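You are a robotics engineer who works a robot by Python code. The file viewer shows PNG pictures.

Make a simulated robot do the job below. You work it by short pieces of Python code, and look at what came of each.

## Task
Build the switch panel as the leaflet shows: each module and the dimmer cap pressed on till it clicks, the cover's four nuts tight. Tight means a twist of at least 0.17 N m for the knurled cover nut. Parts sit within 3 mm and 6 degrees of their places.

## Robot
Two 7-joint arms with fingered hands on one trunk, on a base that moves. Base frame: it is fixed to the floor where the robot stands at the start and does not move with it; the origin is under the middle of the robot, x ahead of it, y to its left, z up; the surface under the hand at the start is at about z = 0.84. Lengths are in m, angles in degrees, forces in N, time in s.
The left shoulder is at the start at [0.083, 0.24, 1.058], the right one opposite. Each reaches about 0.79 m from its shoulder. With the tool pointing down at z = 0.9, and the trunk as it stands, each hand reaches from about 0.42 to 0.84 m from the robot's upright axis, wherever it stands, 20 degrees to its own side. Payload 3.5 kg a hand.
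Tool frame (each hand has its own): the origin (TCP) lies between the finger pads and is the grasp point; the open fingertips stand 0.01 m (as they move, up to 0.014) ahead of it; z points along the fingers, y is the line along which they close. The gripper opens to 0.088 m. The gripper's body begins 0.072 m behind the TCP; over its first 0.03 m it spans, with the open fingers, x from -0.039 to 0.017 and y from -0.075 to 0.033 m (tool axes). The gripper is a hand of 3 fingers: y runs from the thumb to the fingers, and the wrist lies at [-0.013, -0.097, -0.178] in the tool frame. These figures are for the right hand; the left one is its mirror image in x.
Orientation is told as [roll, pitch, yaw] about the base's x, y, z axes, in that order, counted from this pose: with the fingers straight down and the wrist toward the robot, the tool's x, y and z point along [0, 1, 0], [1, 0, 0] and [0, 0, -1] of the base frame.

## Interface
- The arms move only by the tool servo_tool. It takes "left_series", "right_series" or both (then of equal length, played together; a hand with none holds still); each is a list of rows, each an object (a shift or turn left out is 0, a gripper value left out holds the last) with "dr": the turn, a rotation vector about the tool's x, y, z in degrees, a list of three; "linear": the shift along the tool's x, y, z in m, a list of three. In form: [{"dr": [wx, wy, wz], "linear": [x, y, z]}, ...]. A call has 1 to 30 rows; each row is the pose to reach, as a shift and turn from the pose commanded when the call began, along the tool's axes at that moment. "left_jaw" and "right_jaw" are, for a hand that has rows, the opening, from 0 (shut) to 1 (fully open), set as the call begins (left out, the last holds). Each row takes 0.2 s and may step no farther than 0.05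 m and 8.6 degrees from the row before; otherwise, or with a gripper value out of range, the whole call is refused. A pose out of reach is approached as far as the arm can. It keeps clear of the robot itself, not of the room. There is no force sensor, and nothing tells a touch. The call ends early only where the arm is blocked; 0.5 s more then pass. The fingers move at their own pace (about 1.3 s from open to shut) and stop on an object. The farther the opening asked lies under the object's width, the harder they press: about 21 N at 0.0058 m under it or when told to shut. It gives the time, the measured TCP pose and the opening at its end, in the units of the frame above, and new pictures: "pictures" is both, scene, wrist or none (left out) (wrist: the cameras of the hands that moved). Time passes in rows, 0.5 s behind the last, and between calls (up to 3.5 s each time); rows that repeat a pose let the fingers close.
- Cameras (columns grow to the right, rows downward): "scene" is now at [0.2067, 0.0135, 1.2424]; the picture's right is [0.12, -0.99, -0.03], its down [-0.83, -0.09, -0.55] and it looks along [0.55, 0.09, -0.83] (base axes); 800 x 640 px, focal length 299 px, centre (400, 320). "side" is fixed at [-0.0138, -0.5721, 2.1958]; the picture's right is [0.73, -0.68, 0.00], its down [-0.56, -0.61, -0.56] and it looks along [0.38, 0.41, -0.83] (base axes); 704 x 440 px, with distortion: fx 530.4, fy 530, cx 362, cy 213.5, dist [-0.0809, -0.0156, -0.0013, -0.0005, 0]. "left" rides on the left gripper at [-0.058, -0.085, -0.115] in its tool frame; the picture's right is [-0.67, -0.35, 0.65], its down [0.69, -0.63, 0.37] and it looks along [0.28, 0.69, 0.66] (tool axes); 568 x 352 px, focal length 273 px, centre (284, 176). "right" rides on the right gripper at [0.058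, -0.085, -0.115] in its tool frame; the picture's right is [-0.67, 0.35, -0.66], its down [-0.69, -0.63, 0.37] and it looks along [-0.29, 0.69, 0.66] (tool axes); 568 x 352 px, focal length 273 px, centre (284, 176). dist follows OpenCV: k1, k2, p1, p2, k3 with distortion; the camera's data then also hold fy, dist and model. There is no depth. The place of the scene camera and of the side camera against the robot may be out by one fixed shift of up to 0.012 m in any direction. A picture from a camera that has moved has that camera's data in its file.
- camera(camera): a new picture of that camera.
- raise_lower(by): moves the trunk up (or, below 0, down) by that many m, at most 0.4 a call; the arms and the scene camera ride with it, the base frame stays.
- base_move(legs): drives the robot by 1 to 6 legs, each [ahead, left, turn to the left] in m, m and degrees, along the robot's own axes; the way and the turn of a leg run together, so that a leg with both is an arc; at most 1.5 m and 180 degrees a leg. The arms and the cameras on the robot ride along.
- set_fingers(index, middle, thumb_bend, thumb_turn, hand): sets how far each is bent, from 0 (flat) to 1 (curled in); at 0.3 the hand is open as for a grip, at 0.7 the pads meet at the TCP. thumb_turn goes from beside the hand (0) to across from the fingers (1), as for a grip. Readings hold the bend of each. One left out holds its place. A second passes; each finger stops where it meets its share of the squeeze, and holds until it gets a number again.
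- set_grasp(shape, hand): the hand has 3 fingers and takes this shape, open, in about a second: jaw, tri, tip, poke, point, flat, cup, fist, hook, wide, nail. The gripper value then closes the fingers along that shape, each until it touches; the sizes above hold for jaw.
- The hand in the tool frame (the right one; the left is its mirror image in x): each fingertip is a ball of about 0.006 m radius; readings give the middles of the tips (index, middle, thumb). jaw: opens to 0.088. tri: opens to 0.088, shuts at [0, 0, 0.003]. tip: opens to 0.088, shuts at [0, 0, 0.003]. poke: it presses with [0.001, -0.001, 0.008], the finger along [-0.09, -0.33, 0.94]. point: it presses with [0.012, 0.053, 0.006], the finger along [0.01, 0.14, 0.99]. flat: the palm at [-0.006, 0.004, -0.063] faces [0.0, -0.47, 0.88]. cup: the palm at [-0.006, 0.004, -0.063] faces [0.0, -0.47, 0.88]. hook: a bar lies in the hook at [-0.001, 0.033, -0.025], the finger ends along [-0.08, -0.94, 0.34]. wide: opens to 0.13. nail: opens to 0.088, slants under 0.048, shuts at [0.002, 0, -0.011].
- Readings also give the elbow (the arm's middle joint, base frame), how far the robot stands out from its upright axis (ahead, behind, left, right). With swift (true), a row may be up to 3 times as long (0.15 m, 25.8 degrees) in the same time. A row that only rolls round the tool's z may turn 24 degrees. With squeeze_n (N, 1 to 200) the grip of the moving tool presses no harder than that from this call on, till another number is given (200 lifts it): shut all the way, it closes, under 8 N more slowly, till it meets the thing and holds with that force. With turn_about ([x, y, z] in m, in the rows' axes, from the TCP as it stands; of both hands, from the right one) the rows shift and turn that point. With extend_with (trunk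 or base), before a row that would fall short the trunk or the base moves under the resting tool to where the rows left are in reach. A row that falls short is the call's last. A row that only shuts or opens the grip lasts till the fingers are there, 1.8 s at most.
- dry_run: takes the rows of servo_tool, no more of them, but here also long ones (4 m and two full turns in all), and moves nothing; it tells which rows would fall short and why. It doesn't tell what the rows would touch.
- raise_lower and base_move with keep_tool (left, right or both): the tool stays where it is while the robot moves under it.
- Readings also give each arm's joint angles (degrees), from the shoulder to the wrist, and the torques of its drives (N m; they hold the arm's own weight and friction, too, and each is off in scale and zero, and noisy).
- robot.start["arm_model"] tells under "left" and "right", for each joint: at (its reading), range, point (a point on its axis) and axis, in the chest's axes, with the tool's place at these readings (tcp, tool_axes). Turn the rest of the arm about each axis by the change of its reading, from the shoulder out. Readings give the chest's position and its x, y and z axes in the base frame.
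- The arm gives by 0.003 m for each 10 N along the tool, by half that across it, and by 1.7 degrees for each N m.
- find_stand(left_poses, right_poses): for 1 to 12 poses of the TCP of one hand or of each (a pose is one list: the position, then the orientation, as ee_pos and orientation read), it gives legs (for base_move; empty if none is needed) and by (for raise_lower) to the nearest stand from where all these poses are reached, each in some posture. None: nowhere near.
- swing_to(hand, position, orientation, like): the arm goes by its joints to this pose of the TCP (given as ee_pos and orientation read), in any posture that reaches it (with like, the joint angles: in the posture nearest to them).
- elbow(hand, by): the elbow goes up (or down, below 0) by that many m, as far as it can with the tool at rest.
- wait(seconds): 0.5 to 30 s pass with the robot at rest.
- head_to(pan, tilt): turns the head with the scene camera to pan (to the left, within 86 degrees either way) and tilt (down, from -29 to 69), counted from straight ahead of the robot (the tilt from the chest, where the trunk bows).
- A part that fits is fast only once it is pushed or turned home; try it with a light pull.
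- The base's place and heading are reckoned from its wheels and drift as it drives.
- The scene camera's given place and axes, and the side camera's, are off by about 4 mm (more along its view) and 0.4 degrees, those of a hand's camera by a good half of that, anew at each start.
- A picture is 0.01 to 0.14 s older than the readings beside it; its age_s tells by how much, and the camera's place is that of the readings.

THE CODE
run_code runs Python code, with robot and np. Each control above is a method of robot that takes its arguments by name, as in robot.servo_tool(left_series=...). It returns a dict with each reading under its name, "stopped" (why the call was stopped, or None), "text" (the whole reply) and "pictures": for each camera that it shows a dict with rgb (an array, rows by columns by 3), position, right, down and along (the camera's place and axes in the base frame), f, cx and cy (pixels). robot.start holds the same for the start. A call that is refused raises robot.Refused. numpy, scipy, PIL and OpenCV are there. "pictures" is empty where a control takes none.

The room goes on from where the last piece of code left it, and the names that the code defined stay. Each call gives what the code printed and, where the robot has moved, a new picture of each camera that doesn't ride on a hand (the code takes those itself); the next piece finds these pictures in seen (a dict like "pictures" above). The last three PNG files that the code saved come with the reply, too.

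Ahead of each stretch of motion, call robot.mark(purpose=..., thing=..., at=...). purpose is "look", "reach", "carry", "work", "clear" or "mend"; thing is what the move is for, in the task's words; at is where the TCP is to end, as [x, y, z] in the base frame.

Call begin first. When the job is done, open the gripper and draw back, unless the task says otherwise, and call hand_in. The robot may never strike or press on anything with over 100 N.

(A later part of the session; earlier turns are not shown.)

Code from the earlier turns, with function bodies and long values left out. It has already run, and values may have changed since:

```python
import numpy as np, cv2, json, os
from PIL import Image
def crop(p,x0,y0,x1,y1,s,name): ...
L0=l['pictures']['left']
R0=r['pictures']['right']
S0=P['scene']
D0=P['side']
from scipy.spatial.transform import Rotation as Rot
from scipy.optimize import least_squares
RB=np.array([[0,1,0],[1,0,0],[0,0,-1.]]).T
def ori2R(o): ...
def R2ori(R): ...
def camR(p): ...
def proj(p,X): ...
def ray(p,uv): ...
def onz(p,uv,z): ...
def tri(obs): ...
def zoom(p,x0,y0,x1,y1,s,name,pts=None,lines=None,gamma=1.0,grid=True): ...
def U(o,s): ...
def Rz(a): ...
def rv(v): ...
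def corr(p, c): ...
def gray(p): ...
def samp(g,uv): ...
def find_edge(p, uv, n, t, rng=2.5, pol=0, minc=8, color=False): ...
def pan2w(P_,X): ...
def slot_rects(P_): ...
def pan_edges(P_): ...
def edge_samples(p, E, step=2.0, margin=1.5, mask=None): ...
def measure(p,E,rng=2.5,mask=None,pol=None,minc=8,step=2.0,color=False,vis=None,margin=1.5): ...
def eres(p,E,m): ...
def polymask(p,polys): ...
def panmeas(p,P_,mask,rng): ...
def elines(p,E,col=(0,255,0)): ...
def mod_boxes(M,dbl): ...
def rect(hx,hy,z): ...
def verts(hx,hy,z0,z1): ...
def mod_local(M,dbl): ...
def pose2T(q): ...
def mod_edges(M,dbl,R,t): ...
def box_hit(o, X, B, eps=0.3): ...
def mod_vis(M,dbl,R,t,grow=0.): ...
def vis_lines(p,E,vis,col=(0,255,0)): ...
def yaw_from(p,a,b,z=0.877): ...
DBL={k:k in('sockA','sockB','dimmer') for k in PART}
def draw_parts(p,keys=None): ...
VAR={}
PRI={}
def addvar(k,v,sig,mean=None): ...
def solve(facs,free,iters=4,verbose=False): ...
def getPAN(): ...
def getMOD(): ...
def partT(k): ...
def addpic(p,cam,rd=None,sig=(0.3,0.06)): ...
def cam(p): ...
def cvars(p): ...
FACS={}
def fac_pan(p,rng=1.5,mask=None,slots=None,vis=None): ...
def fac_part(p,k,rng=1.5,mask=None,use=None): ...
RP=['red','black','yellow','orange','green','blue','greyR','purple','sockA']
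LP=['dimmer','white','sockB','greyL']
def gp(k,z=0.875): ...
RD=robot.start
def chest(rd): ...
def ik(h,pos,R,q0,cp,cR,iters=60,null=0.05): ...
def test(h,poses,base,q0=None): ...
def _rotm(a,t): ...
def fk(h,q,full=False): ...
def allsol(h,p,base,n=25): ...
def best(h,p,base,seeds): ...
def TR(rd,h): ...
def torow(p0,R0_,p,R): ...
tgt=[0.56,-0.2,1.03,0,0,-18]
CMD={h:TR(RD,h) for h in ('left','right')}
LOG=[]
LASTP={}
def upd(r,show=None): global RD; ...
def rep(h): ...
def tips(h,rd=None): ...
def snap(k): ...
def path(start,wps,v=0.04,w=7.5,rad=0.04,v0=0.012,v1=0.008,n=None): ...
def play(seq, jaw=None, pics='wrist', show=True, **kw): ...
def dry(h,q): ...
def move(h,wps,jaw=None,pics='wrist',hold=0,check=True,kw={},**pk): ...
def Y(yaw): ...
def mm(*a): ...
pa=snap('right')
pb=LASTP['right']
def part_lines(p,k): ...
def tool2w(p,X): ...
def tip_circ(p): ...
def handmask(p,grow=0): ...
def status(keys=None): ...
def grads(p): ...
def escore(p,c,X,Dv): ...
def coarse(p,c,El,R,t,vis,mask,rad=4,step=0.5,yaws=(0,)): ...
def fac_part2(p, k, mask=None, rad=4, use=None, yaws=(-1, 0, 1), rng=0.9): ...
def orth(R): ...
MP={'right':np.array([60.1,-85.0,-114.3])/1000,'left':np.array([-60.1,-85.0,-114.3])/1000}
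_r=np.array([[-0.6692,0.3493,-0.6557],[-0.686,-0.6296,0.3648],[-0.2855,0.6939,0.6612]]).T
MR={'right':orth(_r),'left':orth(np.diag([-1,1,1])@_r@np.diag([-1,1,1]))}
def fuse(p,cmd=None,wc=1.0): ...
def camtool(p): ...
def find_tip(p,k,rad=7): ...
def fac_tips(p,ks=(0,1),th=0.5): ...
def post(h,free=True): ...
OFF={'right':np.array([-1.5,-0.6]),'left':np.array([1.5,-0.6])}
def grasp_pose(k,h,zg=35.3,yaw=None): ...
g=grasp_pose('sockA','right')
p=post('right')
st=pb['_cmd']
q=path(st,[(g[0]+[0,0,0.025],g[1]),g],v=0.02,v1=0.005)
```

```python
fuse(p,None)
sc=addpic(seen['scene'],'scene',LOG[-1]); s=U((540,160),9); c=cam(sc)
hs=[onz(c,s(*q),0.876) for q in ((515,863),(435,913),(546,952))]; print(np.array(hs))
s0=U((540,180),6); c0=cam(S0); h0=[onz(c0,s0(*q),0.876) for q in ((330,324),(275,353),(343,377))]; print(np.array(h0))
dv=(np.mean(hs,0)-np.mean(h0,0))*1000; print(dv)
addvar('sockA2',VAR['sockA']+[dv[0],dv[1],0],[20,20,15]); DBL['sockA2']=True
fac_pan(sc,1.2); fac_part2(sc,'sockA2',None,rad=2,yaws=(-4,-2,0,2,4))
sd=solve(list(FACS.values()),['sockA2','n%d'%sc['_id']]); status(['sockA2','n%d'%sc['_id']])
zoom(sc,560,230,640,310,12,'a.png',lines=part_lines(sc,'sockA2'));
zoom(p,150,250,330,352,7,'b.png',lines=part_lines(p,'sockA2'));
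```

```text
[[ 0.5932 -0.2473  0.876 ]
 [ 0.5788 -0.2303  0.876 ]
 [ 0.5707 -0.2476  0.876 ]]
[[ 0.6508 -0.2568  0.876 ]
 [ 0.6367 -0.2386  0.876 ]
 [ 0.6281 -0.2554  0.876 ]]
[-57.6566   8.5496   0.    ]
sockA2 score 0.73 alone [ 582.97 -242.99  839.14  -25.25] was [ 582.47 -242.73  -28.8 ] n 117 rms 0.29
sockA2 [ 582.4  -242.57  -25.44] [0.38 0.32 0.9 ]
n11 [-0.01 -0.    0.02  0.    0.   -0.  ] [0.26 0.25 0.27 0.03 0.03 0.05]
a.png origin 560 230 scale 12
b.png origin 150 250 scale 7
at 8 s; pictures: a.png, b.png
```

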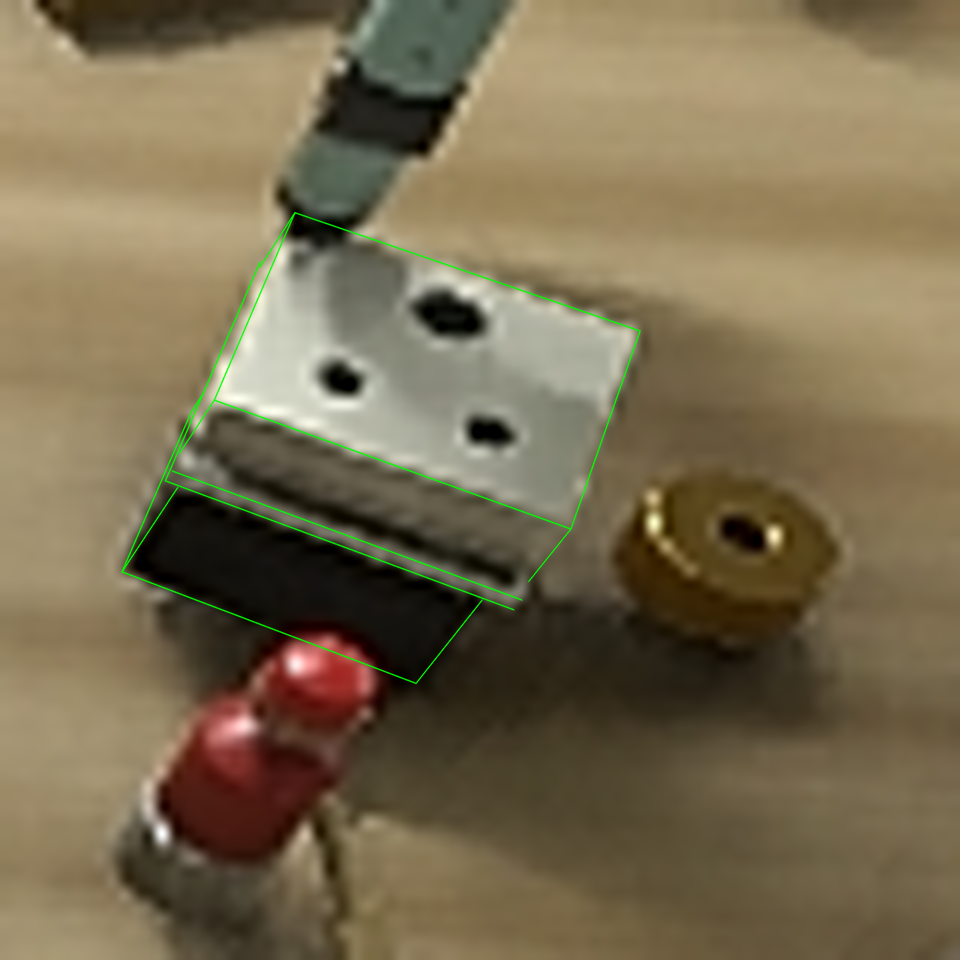

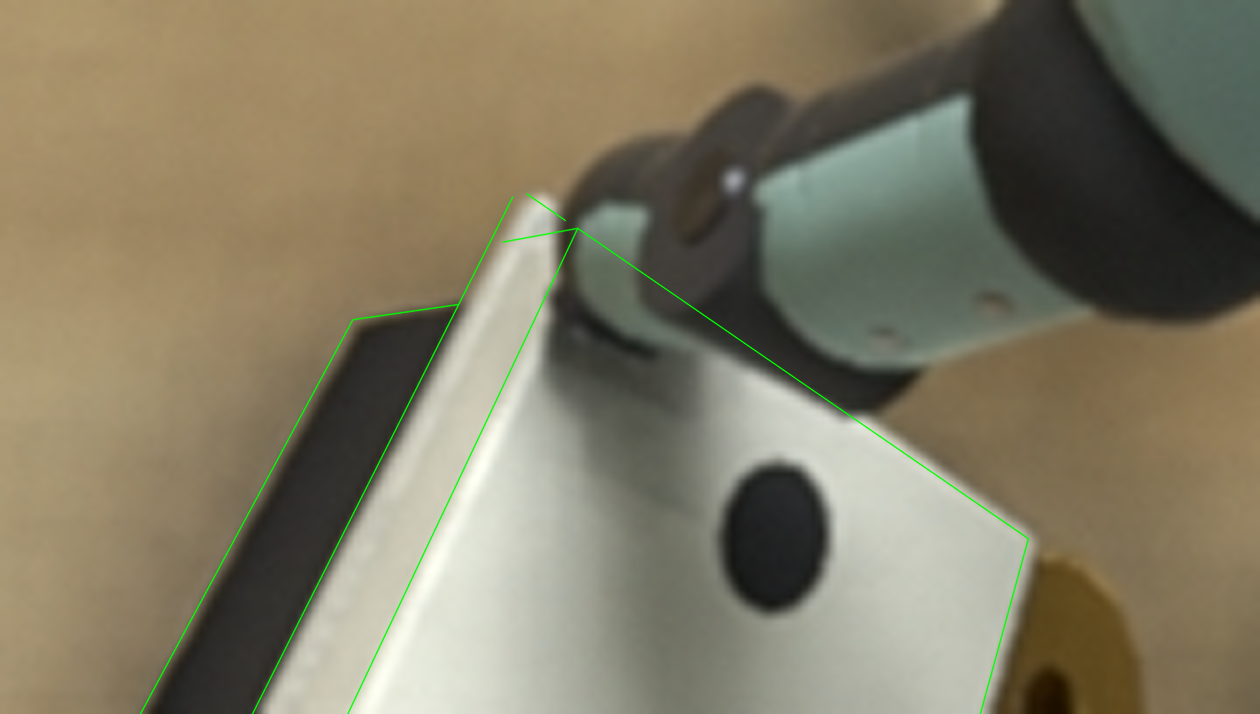

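```python
s0=U((540,180),6); d=U((400,230),6)
print('red figure',tri([(cam(S0),s0(277,648)),(cam(D0),d(116,364))]), onz(cam(S0),s0(210,740),0.84))
g=grasp_pose('sockA2','right'); print(g[0])
robot.mark(purpose='mend',thing='right socket module',at=list(g[0]+[0,0,0.03]))
c=CMD['right']
move('right',[(np.r_[c[0][:2],0.908],c[1]),(g[0]+[0,0,0.033],g[1])],v=0.025,rad=0.012,jaw=0.66)
p=post('right'); hm=handmask(p)
fac_part2(p,'sockA2',hm); fac_tips(p)
zoom(p,150,140,380,340,6,'a.png',lines=part_lines(p,'sockA2')+tip_circ(p));
```

```text
red figure (array([ 0.522 , -0.214 ,  0.8788]), [array([-0.2, -0.5]), array([-0.1,  0.3])]) [ 0.5206 -0.2146  0.84  ]
[ 0.5836 -0.2415  0.875 ]
t9.7 right [ 584.3 -242.9  908.4] [ -0.1   0.  -25.4] err [ 0.7 -1.4  0.4] [-0.1  0.   0. ] w 58.9 q [  87   70  -65  110   90 -106  120]
sockA2 score 0.64 alone [ 582.59 -243.    839.76  -26.23] was [ 582.4  -242.57  -25.44] n 248 rms 0.28
tip 12 0 0.8 5.2 [ 2. -2.]
tip 12 1 0.82 5.2 [-0.75  0.  ]
a.png origin 150 140 scale 6
at 10 s; pictures: scene, side, a.png
```

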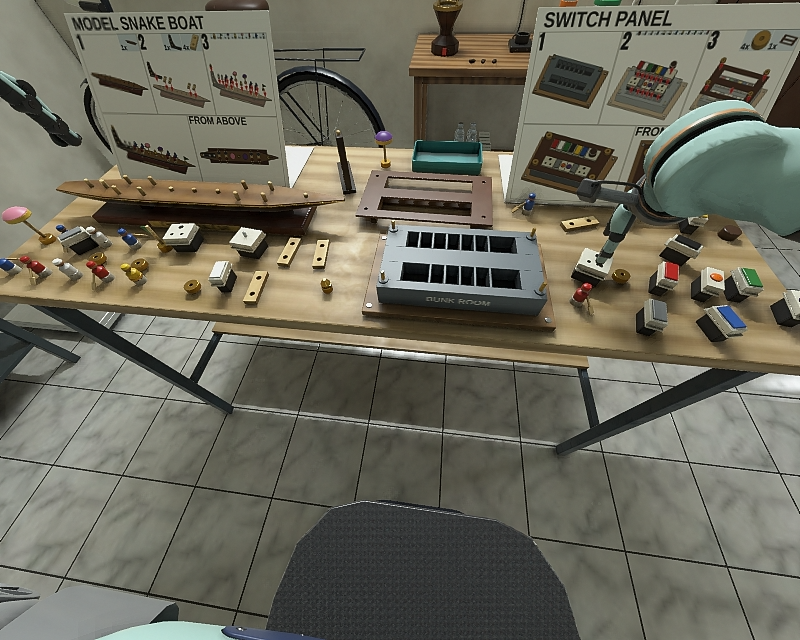

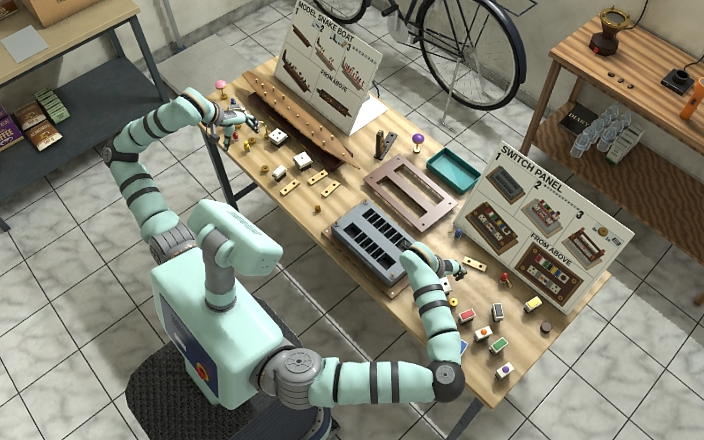

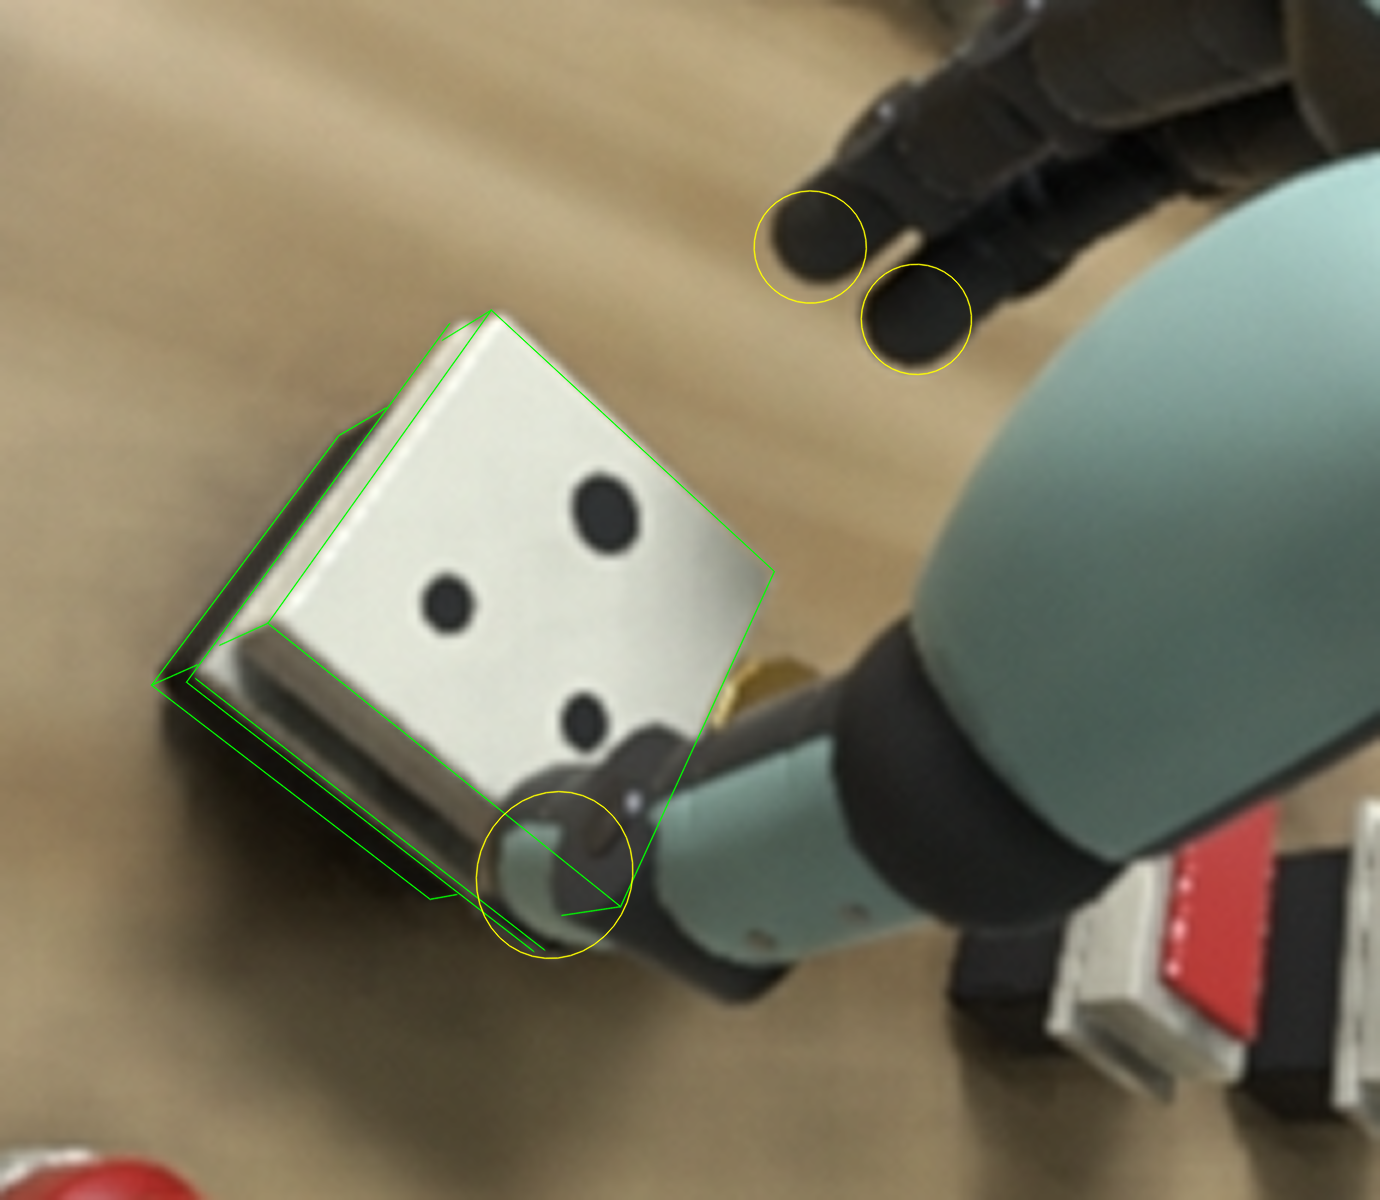

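```python
del FACS[(sc['_id'],'sockA2')]
sd=solve(list(FACS.values()),['sockA2']); status(['sockA2'])
g=grasp_pose('sockA2','right')
robot.mark(purpose='reach',thing='right socket module',at=list(g[0]))
move('right',[g],v=0.013,v0=0.01,v1=0.004)
p=post('right'); hm=handmask(p)
q=fac_part2(p,'sockA2',hm); fac_tips(p); pg=p
zoom(p,170,120,380,330,6,'a.png',lines=part_lines(p,'sockA2')+tip_circ(p));
if np.linalg.norm(q[:2]-VAR['sockA2'][:2])<2 and abs(RD['right_ee_pos'][2]-g[0][2])<0.002:
    play({'right':[g]},jaw=0.0); p=post('right'); print(tips('right'),RD['right_bend'])
    zoom(p,170,120,380,330,6,'b.png',lines=part_lines(p,'sockA2')+tip_circ(p));
```

```text
sockA2 [ 582.6 -243.   -26.2] [0.06 0.06 0.21]
t10.8 right [ 583.4 -241.2  874.9] [ -0.1   0.2 -25.9] err [-0.4  0.7 -0.1] [-0.   0.2  0.3] w 58.9 q [  84   68  -66  110   85 -104  121]
sockA2 score 0.65 alone [ 582.28 -243.1   840.26  -26.25] was [ 582.6 -243.   -26.2] n 221 rms 0.34
tip 13 0 0.81 5.2 [ 2.   -2.25]
tip 13 1 0.82 5.2 [-0.75 -0.25]
a.png origin 170 120 scale 6
t12.1 right [ 584.8 -242.4  875.8] [ -0.1   0.1 -25.9] err [ 1.  -0.5  0.8] [-0.   0.1  0.3] w 39.0 q [  84   68  -66  110   85 -104  121]
[[  5.4  22.3   2.8]
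 [ -9.7  24.6   3.1]
 [ -0.2 -27.8   2. ]] [0.55, 0.54, 0.51, 1.0]
b.png origin 170 120 scale 6
at 12 s; pictures: scene, side, a.png, b.png
```

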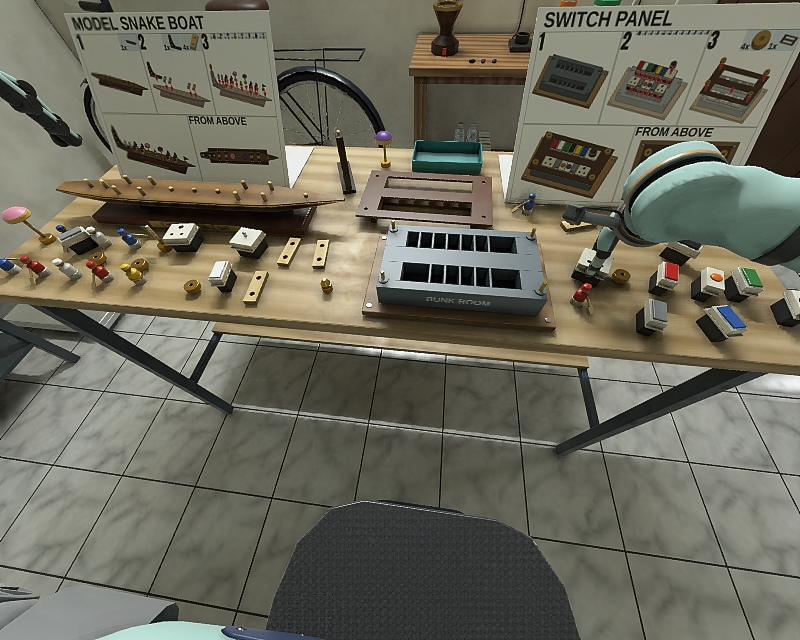

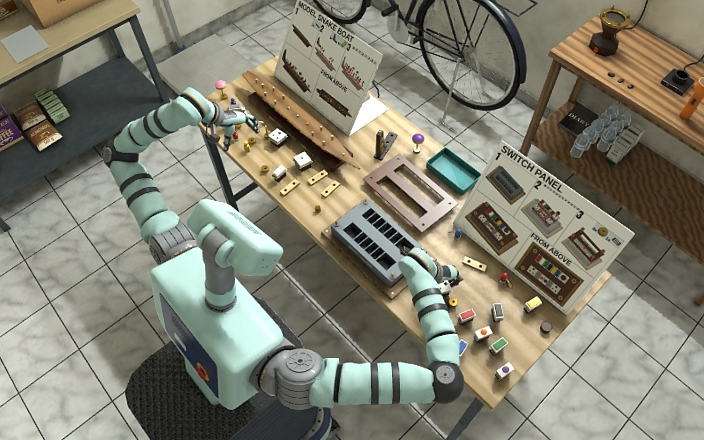

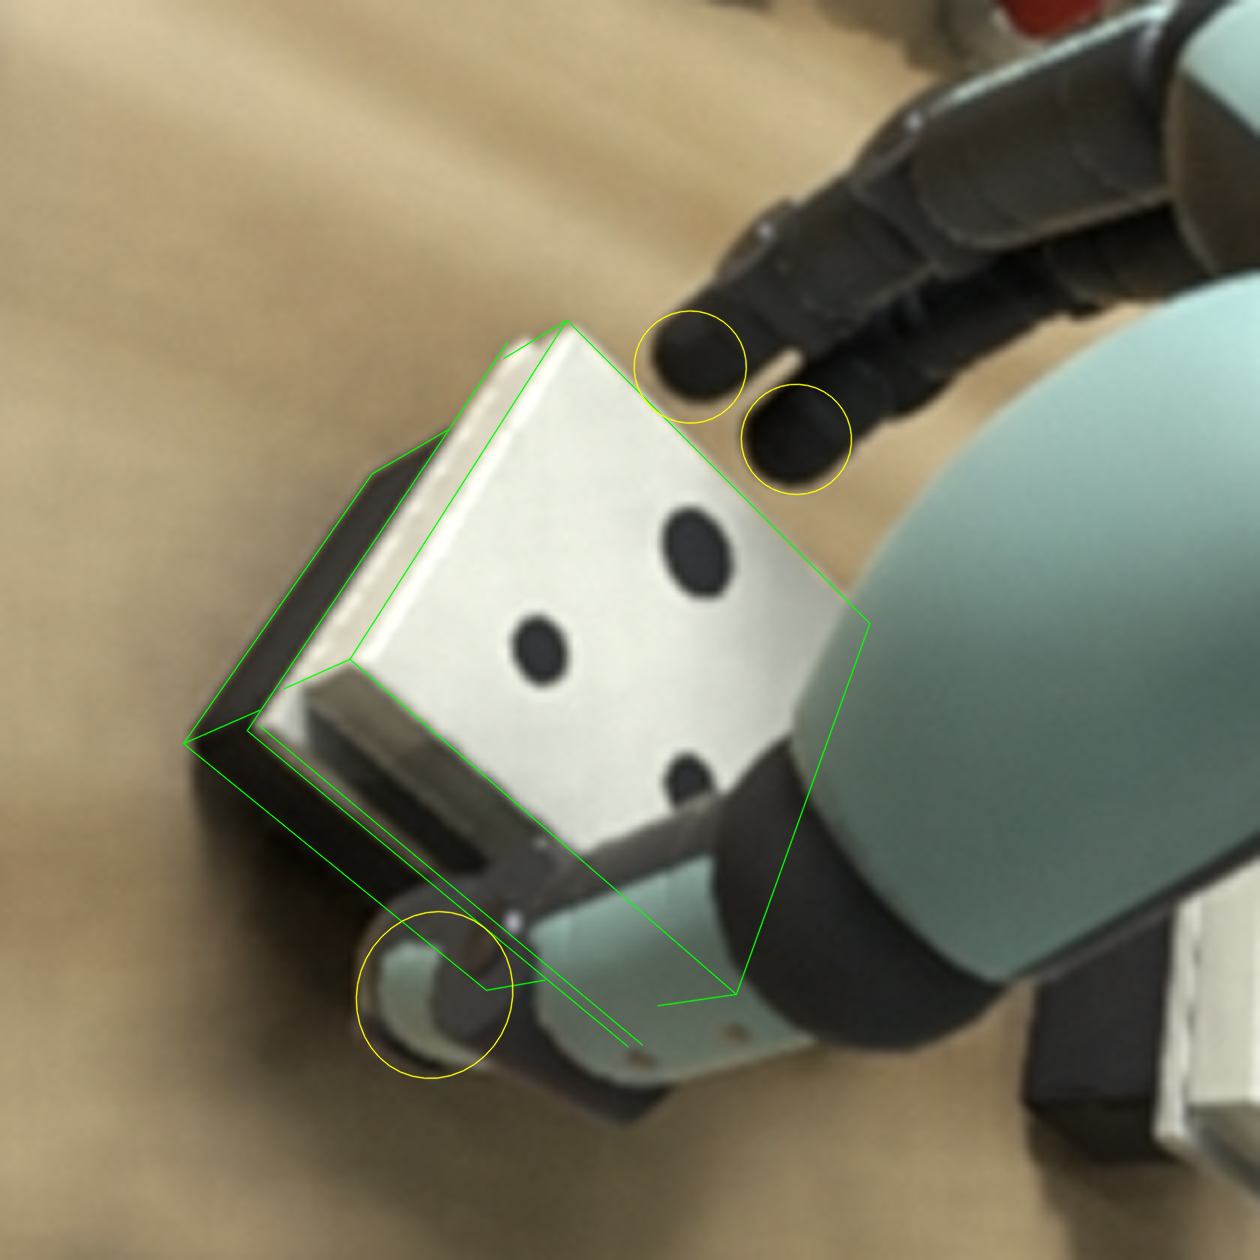

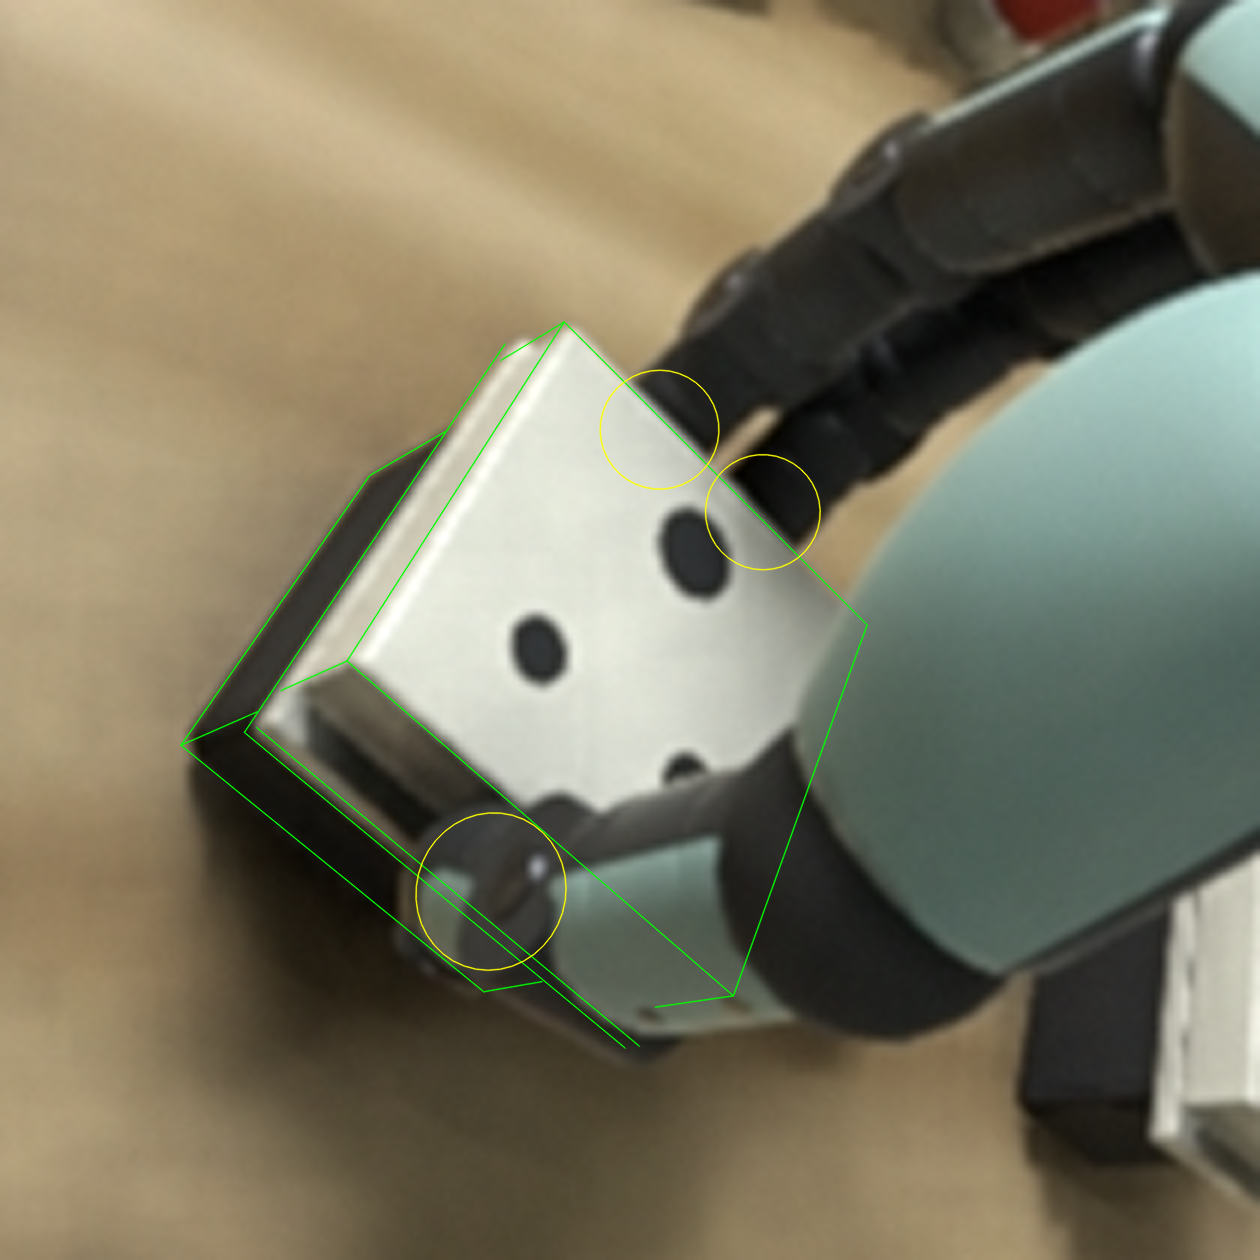

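```python
SLOT={'red':0,'white':1,'green':2,'black':3,'yellow':4,'blue':5,'dimmer':6,'sockB':7,'greyL':8,'orange':9,'purple':10,'greyR':11,'sockA2':12}
DONE=[]; HELD={}
def slot_c(k):
    P_=getPAN(); x0,x1,y0,y1=slot_rects(P_)[SLOT[k]]; return pan2w(P_,[(x0+x1)/2,(y0+y1)/2,0])*1000
def seatT(k): return Rz(VAR['pan'][3]),slot_c(k)-[0,0,getMOD()['bh']]
def hull_mask(c,M,dbl,R,t,shape,grow=2):
    m=np.zeros(shape,np.uint8)
    for hx,hy,z0,z1 in mod_boxes(M,dbl)+[(19,9+11.5*dbl,M['H'],M['H']+3)]:
        X=np.array([(a*hx,b*hy,z) for a in(-1,1) for b in(-1,1) for z in(z0,z1)])@R.T+t
        cv2.fillConvexPoly(m,cv2.convexHull(np.round(proj(c,X/1000)-0.5).astype(np.int32)),1)
    return cv2.dilate(m,np.ones((2*grow+1,2*grow+1),np.uint8))
def camup(p):
    # hand camera in the hand's upright frame (base axes at orientation 0)
    q=camtool(p); q['position']=RB@q['position']
    for k in('right','down','along'): q[k]=RB@q[k]
    return q
def true_tool(p):
    c=cam(p); u=camup(p); R=camR(c)@camR(u).T; return R,(c['position']-R@u['position'])*1000
def fit_held(p,k,q0,sig=(3,3,0.4,3,0.7,0.7),mask=None,rad=2.5,quiet=False):
    M=getMOD(); c=camup(p); mask=handmask(p) if mask is None else mask; El=mod_local(M,DBL[k]); R,t=pose2T(q0); q=np.array(q0,float)
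    s=0
    if rad:
        s,dx,dy,yw=coarse(p,c,El,R,t,mod_vis(M,DBL[k],R,t),mask,rad,0.5,(-2,-1,0,1,2)); q+=[dx,dy,0,yw,0,0]
    for r_ in (1.4,1.0,1.0):
        R,t=pose2T(q); m=measure(c,mod_edges(M,DBL[k],R,t),r_,mask,minc=5,color=True,vis=mod_vis(M,DBL[k],R,t),step=1.5,margin=1.5)
        ok=m['I']<20; m={a:v[ok] for a,v in m.items()}
        o=least_squares(lambda v: np.r_[eres(c,mod_edges(M,DBL[k],*pose2T(v)),m),0,],q,loss='cauchy',f_scale=0.4) if False else None
        for it in range(5):
            f=lambda v: eres(c,mod_edges(M,DBL[k],*pose2T(v)),m); r0=f(q); J=np.array([(f(q+1e-3*e)-r0)/1e-3 for e in np.eye(6)]).T
            w=1/(1+(r0/0.4)**2)/1.0**2; sg=np.array(sig,float)
            q=q-np.linalg.solve(J.T@(J*w[:,None])+np.diag(1/sg**2),J.T@(w*r0)+(q-q0)/sg**2)
    if not quiet: print('held',k,q.round(2),'score %.2f n %d rms %.2f'%(s,len(m['I']),np.std(f(q))))
    return q
def held_lines(p,k,q):
    M=getMOD(); R,t=pose2T(q); return vis_lines(camup(p),mod_edges(M,DBL[k],R,t),mod_vis(M,DBL[k],R,t),(255,0,255))
def scene_mask(p,k=None,q=None,skip=()):
    M=getMOD(); sh=p['_g'].shape; m=handmask(p) if p['_cam'] in('left','right') else np.zeros(sh,np.uint8)
    if k: m|=hull_mask(camup(p),M,DBL[k],*pose2T(q),sh)
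    for j in DONE:
        if j not in skip: m|=hull_mask(cam(p),M,DBL[j],*seatT(j),sh)
    return m
def pan_lines(p,mask=None):
    c=cam(p); v=(lambda X,c: samp(mask.astype(float),proj(c,X))<0.5) if mask is not None else (lambda X,c: np.ones(len(X),bool))
    return vis_lines(c,pan_edges(getPAN())[:52],v)
def held_world(p,q):
    R,t=true_tool(p); Rm,tm=pose2T(q); return R@Rm,R@tm+t
def aim(k,q,gap):
    # tool pose that puts the module's foot 'gap' mm above the panel's top, centred on its slot
    Rm,tm=pose2T(q); Ru=Rz(VAR['pan'][3])@Rm.T; return (slot_c(k)+[0,0,gap]-Ru@tm)/1000,Ru@RB
sd=solve(list(FACS.values()),list(VAR),iters=3); status(['cal_right','pan','pand','mod','zt','sockA2'])
R,t=true_tool(pg); Rm,tm=partT('sockA2'); q0=np.r_[R.T@(tm-t),0,0,0]; print(q0)
HELD['right']=fit_held(p,'sockA2',q0)
a=aim('sockA2',np.r_[HELD['right'][:4],0,0],6)
robot.mark(purpose='carry',thing='right socket module',at=list(a[0]-[0,0,0.03]))
c=CMD['right']
move('right',[(np.r_[c[0][:2],0.968],c[1]),(np.r_[a[0][:2],0.968],a[1]),a],v=0.035,rad=0.03,v1=0.005)
p=post('right'); q=fit_held(p,'sockA2',HELD['right']); mk=scene_mask(p,'sockA2',q)
zoom(p,0,0,400,352,4,'a.png',lines=held_lines(p,'sockA2',q)+pan_lines(p,mk));
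```

```text
cal_right [-1.04  3.31  1.39 -0.06  0.23  0.09] [0.39 0.42 1.14 0.11 0.1  0.1 ]
pan [551.74 -21.63 891.24  -0.04] [0.88 0.63 1.02 0.1 ]
pand [36.98 38.47 23.04  3.66] [0.08 0.1  0.04 0.06]
mod [36.79 17.69 23.58 49.78  2.01 42.31 22.49 36.06] [0.15 0.12 0.12 0.2  1.5  0.13 0.1  0.12]
zt [840.27] [1.07]
sockA2 [ 581.87 -242.79  -26.17] [0.79 0.9  0.19]
[ -1.7638  -1.5339 -34.3738   0.       0.       0.    ]
held sockA2 [ -1.96  -1.38 -34.49  -0.36   0.45   0.12] score 0.65 n 199 rms 0.21
t14.8 right [516.8 -88.7 931. ] [ 0.1 -0.1  0.3] err [ 0.1  0.6 -0.7] [ 0.1 -0.1 -0. ] w 33.7 q [  93   55  -64  121   93 -111  120]
held sockA2 [ -1.81  -0.74 -34.38  -1.43   1.48   0.98] score 0.61 n 193 rms 0.24
a.png origin 0 0 scale 4
at 15 s; pictures: scene, side, a.png
```

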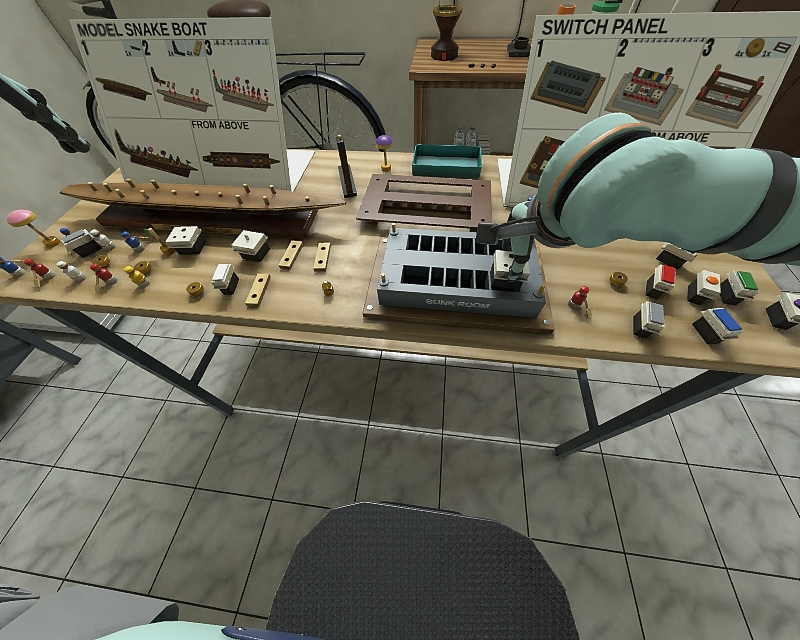

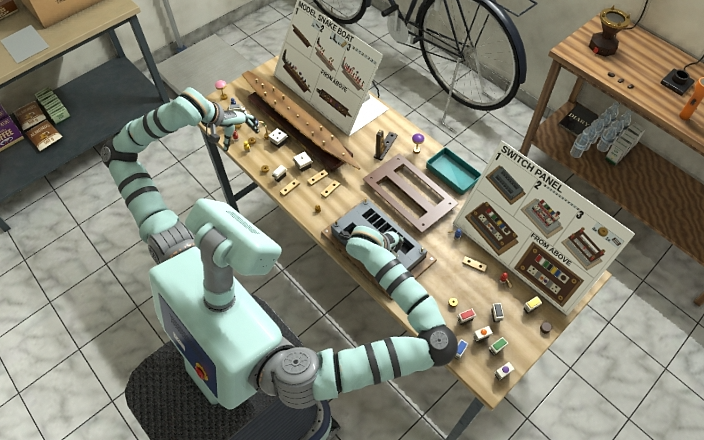

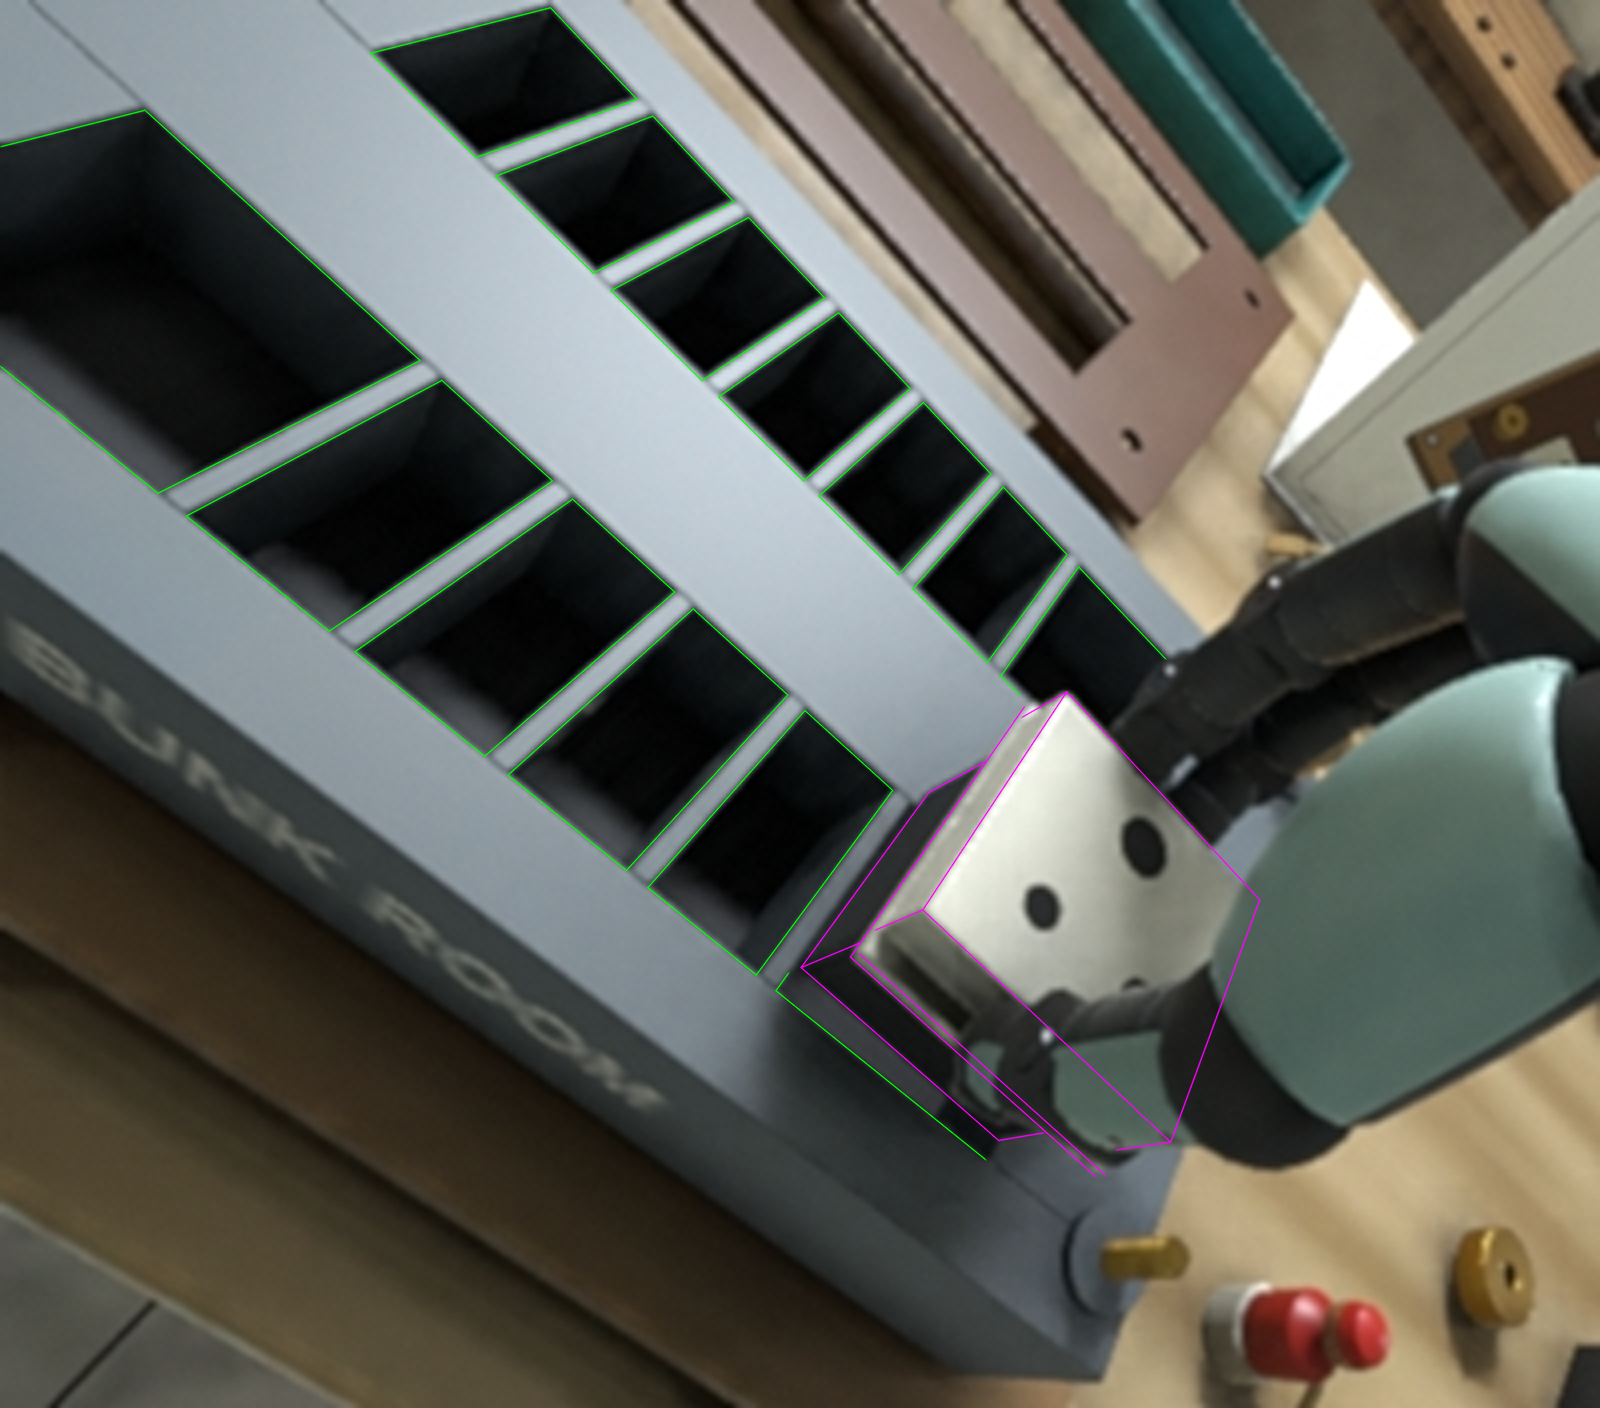

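```python
print(tips('right'),RD['right_bend'])
def bigmask_scene(s_,h):
    # rough mask of a hand in the scene picture: fingers, palm, camera arm
    c=cam(s_); t,R=TR(RD,h); m=np.zeros(s_['_g'].shape,np.uint8); T=tips(h)/1000; sx=1 if h=='right' else -1
    segs=[(T[2],[0,-0.045,-0.04],0.008),([0,-0.045,-0.04],[0,-0.04,-0.08],0.016),(T[0],[0.005*sx,0.04,-0.04],0.007),(T[1],[-0.009*sx,0.04,-0.04],0.007),([0,0.04,-0.04],[0,0.01,-0.1],0.016),([0,-0.03,-0.1],[-0.013*sx,-0.097,-0.178],0.05),([0.06*sx,-0.088,-0.118],[0,-0.06,-0.14],0.016)]
    for a,b,r_ in segs:
        A,B=R@np.array(a)+t,R@np.array(b)+t; u=proj(c,[A,B]); w=r_/np.linalg.norm((A+B)/2-c['position'])*c['f']
        cv2.line(m,tuple(np.round(u[0]).astype(int)),tuple(np.round(u[1]).astype(int)),1,int(2*w+2))
    A=R@np.array([-0.013*sx,-0.097,-0.178])+t; B=np.array(RD[h+'_elbow']); u=proj(c,[A,A+(B-A)*0.5]); w=0.055/np.linalg.norm(A-c['position'])*c['f']
    cv2.line(m,tuple(np.round(u[0]).astype(int)),tuple(np.round(u[1]).astype(int)),1,int(2*w+2))
    return m
def look_held(h,k,q0,scene=True,sig=(3,3,0.5,3,1.5,1.5),rad=2.0,slots=None,quiet=False):
    p=LASTP[h]; M=getMOD(); q=fit_held(p,k,q0,sig,rad=rad,quiet=True); mk=scene_mask(p,k,q); nk='n%d'%p['_id']
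    for r_ in (2.5,1.2): F=fac_pan(p,r_,mk,slots); solve([F],[nk])
    addvar('held',q,sig,q0); c=camup(p); R,t=pose2T(q); hm=handmask(p)
    def occl(X,c_):
        ok=np.ones(len(X),bool)
        for j in DONE:
            Rj,tj=seatT(j); ok&=~box_hit((c_['position']*1000-tj)@Rj,(X*1000-tj)@Rj,mod_boxes(M,DBL[j]))
        return ok
    Rt,tt=true_tool(p); vv=mod_vis(M,DBL[k],R,t)
    m=measure(c,mod_edges(M,DBL[k],R,t),1.0,hm,minc=5,color=True,vis=lambda X,c_: vv(X,c_)&occl(X@Rt.T+tt/1000,cam(p))&((X@Rt.T+tt/1000)[:,2]>VAR['pan'][2]/1000),step=1.5); m={a:v[m['I']<20] for a,v in m.items()}
    Fs=[F,dict(vars=['held'],f=lambda: eres(camup(p),mod_edges(M,DBL[k],*pose2T(VAR['held'])),m),sig=1.0)]; fr=[nk,'held']; s_=None
    if scene:
        s_=snap('scene'); bm=bigmask_scene(s_,h); Rw,tw=held_world(p,q)
        F2=fac_pan(s_,1.2,bm|scene_mask(s_)|hull_mask(cam(s_),M,DBL[k],Rw,tw,bm.shape,1)); solve([F2],['n%d'%s_['_id']]); v2=mod_vis(M,DBL[k],Rw,tw)
        m2=measure(cam(s_),mod_edges(M,DBL[k],Rw,tw),0.9,bm,minc=8,color=True,vis=lambda X,c_: v2(X,c_)&occl(X,c_)&(X[:,2]>VAR['pan'][2]/1000),step=1.2,margin=1.2); m2={a:v[m2['I']<16] for a,v in m2.items()}
        Fs+=[F2,dict(vars=['held',nk,'n%d'%s_['_id']],f=lambda: eres(cam(s_),mod_edges(M,DBL[k],*held_world(p,VAR['held'])),m2),sig=0.7)]; fr.append('n%d'%s_['_id'])
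    solve(Fs,fr); q=VAR['held'].copy(); del VAR['held']
    Rw,tw=held_world(p,q); e=tw-slot_c(k); ang=np.degrees(Rot.from_matrix(Rw@Rz(VAR['pan'][3]).T).as_rotvec())
    print(k,'held',q.round(2),'foot-slot',e.round(2),'ang',ang.round(2),'n',VAR[nk].round(2),'npts',[len(F['m']['I']),len(m['I'])]+([len(F2['m']['I']),len(m2['I'])] if scene else []))
    return q,e,ang,s_
def show_held(h,k,q,s_=None,name='a.png'):
    p=LASTP[h]; x0=170 if h=='right' else 568-360
    a=zoom(p,x0,140,x0+190,320,5,name,lines=held_lines(p,k,q)+pan_lines(p,handmask(p)))
    if s_ is not None:
        M=getMOD(); Rw,tw=held_world(p,q); u=proj(cam(s_),(tw+[0,0,15])/1000)[0]
        b=zoom(s_,u[0]-30,u[1]-37,u[0]+30,u[1]+38,12,name,lines=vis_lines(cam(s_),mod_edges(M,DBL[k],Rw,tw),mod_vis(M,DBL[k],Rw,tw),(255,0,255)))
        Image.fromarray(np.hstack([a,b[:900]])).save(name)
q,e,ang,s_=look_held('right','sockA2',HELD['right'],scene=False)
sd=solve(list(FACS.values()),list(VAR),iters=3); status(['cal_right','pan','pand','mod','zt'])
q,e,ang,s_=look_held('right','sockA2',HELD['right'],scene=False)
q,e,ang,s_=look_held('right','sockA2',HELD['right'])
show_held('right','sockA2',q,s_)
```

```text
[[  5.4  22.3   2.8]
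 [ -9.7  24.6   3.1]
 [  0.  -26.4   3.2]] [0.55, 0.54, 0.55, 1.0]
sockA2 held [ -1.83  -0.66 -34.42  -1.42   1.64   1.04] foot-slot [0.58 1.32 5.11] ang [ 1.83  1.   -1.13] n [-0.25  0.17  0.58 -0.05 -0.08  0.06] npts [921, 191]
cal_right [-1.12  3.44  1.15 -0.02  0.25  0.14] [0.35 0.37 1.07 0.09 0.08 0.08]
pan [551.63 -21.47 891.76  -0.02] [0.86 0.54 0.95 0.09]
pand [37.03 38.53 22.98  3.47] [0.07 0.08 0.04 0.03]
mod [36.73 17.7  23.53 49.69  2.01 42.28 22.44 36.01] [0.15 0.12 0.12 0.19 1.5  0.13 0.1  0.12]
zt [840.75] [1.]
sockA2 held [ -1.98  -0.51 -34.34  -1.44   1.72   1.02] foot-slot [0.65 1.2  4.84] ang [ 1.86  0.93 -1.17] n [-0.34  0.06  0.46 -0.04 -0.01  0.04] npts [925, 192]
sockA2 held [ -2.01  -0.44 -34.33  -1.5    1.84   1.01] foot-slot [0.62 1.27 4.87] ang [ 1.98  0.93 -1.22] n [-0.33  0.05  0.46 -0.04 -0.02  0.04] npts [925, 192, 288, 94]
a.png origin 170 140 scale 5
a.png origin 477 235 scale 12
at 15 s; pictures: a.png
```

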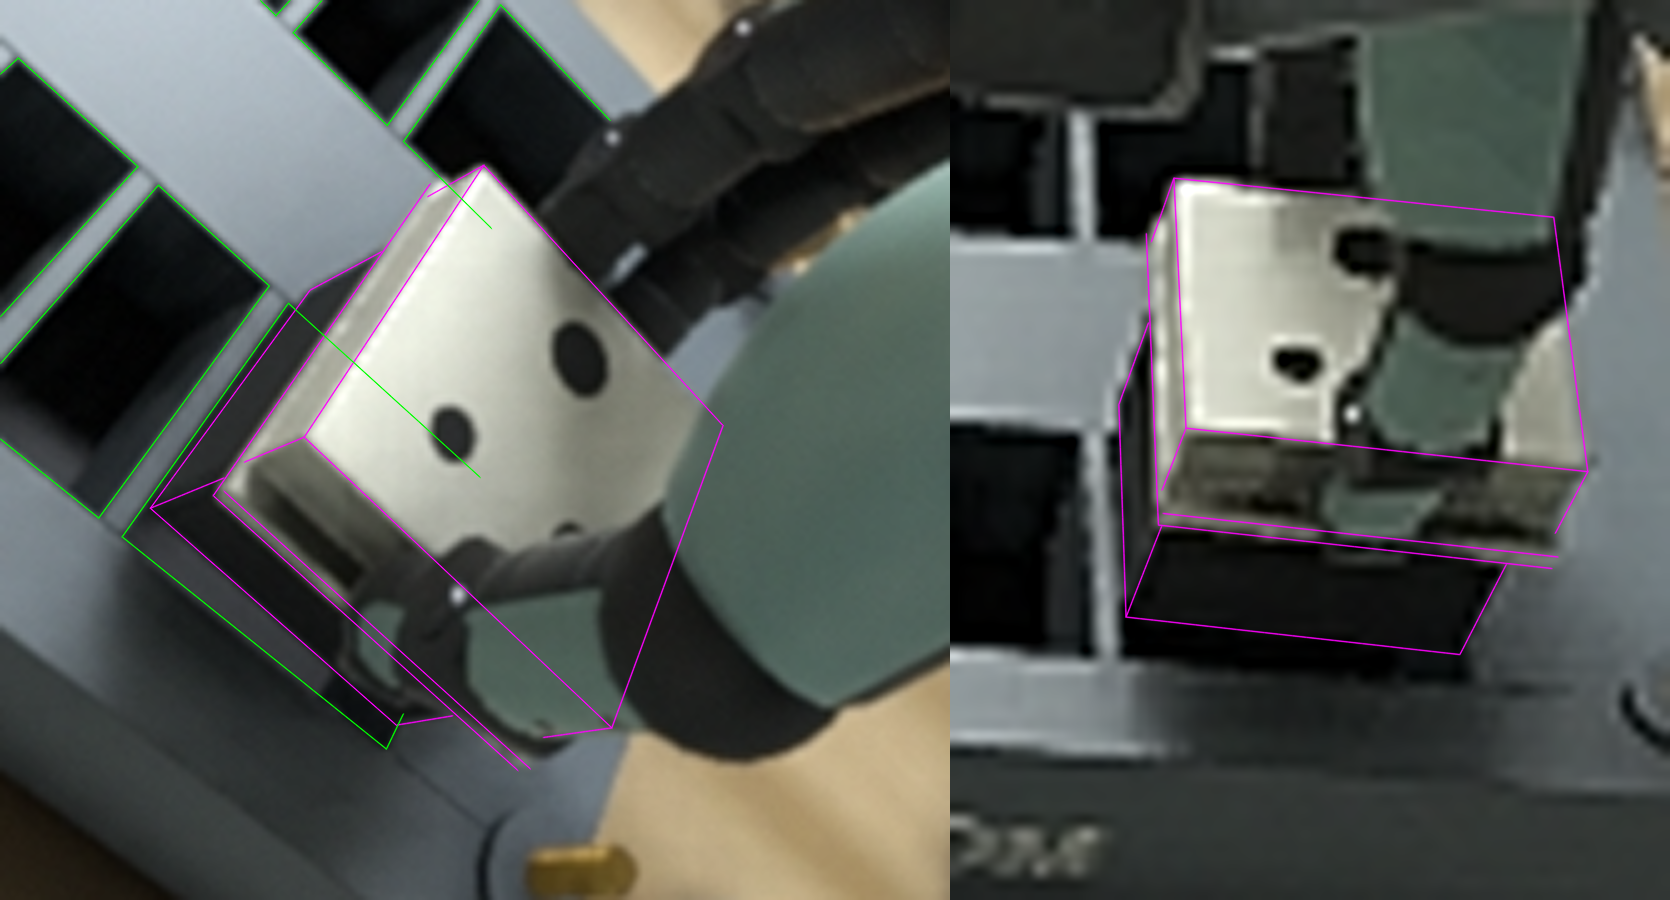

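```python
def corrected(h,k,q,e,ang,gain=1.0):
    # returns f(depth): commanded tool pose with the foot 'depth' mm under the panel's top
    c,Rc_=CMD[h]; Rm,tm=pose2T(q); Ru=Rc_@RB.T; foot=c*1000+Ru@tm; dR=rv(-np.array(ang)*[gain,gain,1]); R2=dR@Ru
    return lambda d: ((foot-e+[0,0,-d]-R2@tm)/1000,R2@RB)
f=corrected('right','sockA2',q,e,ang)
robot.mark(purpose='carry',thing='right socket module',at=list(f(23.5)[0]))
play({'right':[f(d) for d in (-3.5,-1.5,1.5,6,12,17,21,23.5)]})
p=post('right',False); print(tips('right'))
q,e,ang,s_=look_held('right','sockA2',q); show_held('right','sockA2',q,s_)
```

```text
t16.8 right [515.7 -88.4 906.2] [-1.9 -1.1  1.3] err [0.2 1.  2.8] [ 0.1 -0.2 -0.3] w 33.6 q [  90   54  -66  122   88 -111  120]
[[  5.4  21.8   3.2]
 [ -9.1  23.    3. ]
 [  0.2 -27.4   2. ]]
sockA2 held [ -2.08  -1.81 -34.2   -0.4    0.1    1.36] foot-slot [  0.5   -1.32 -19.96] ang [-1.69  0.34  0.81] n [-0.07 -0.63  0.06 -0.04 -0.09  0.  ] npts [831, 137, 251, 34]
a.png origin 170 140 scale 5
a.png origin 475 246 scale 12
at 17 s; pictures: scene, side, a.png
```

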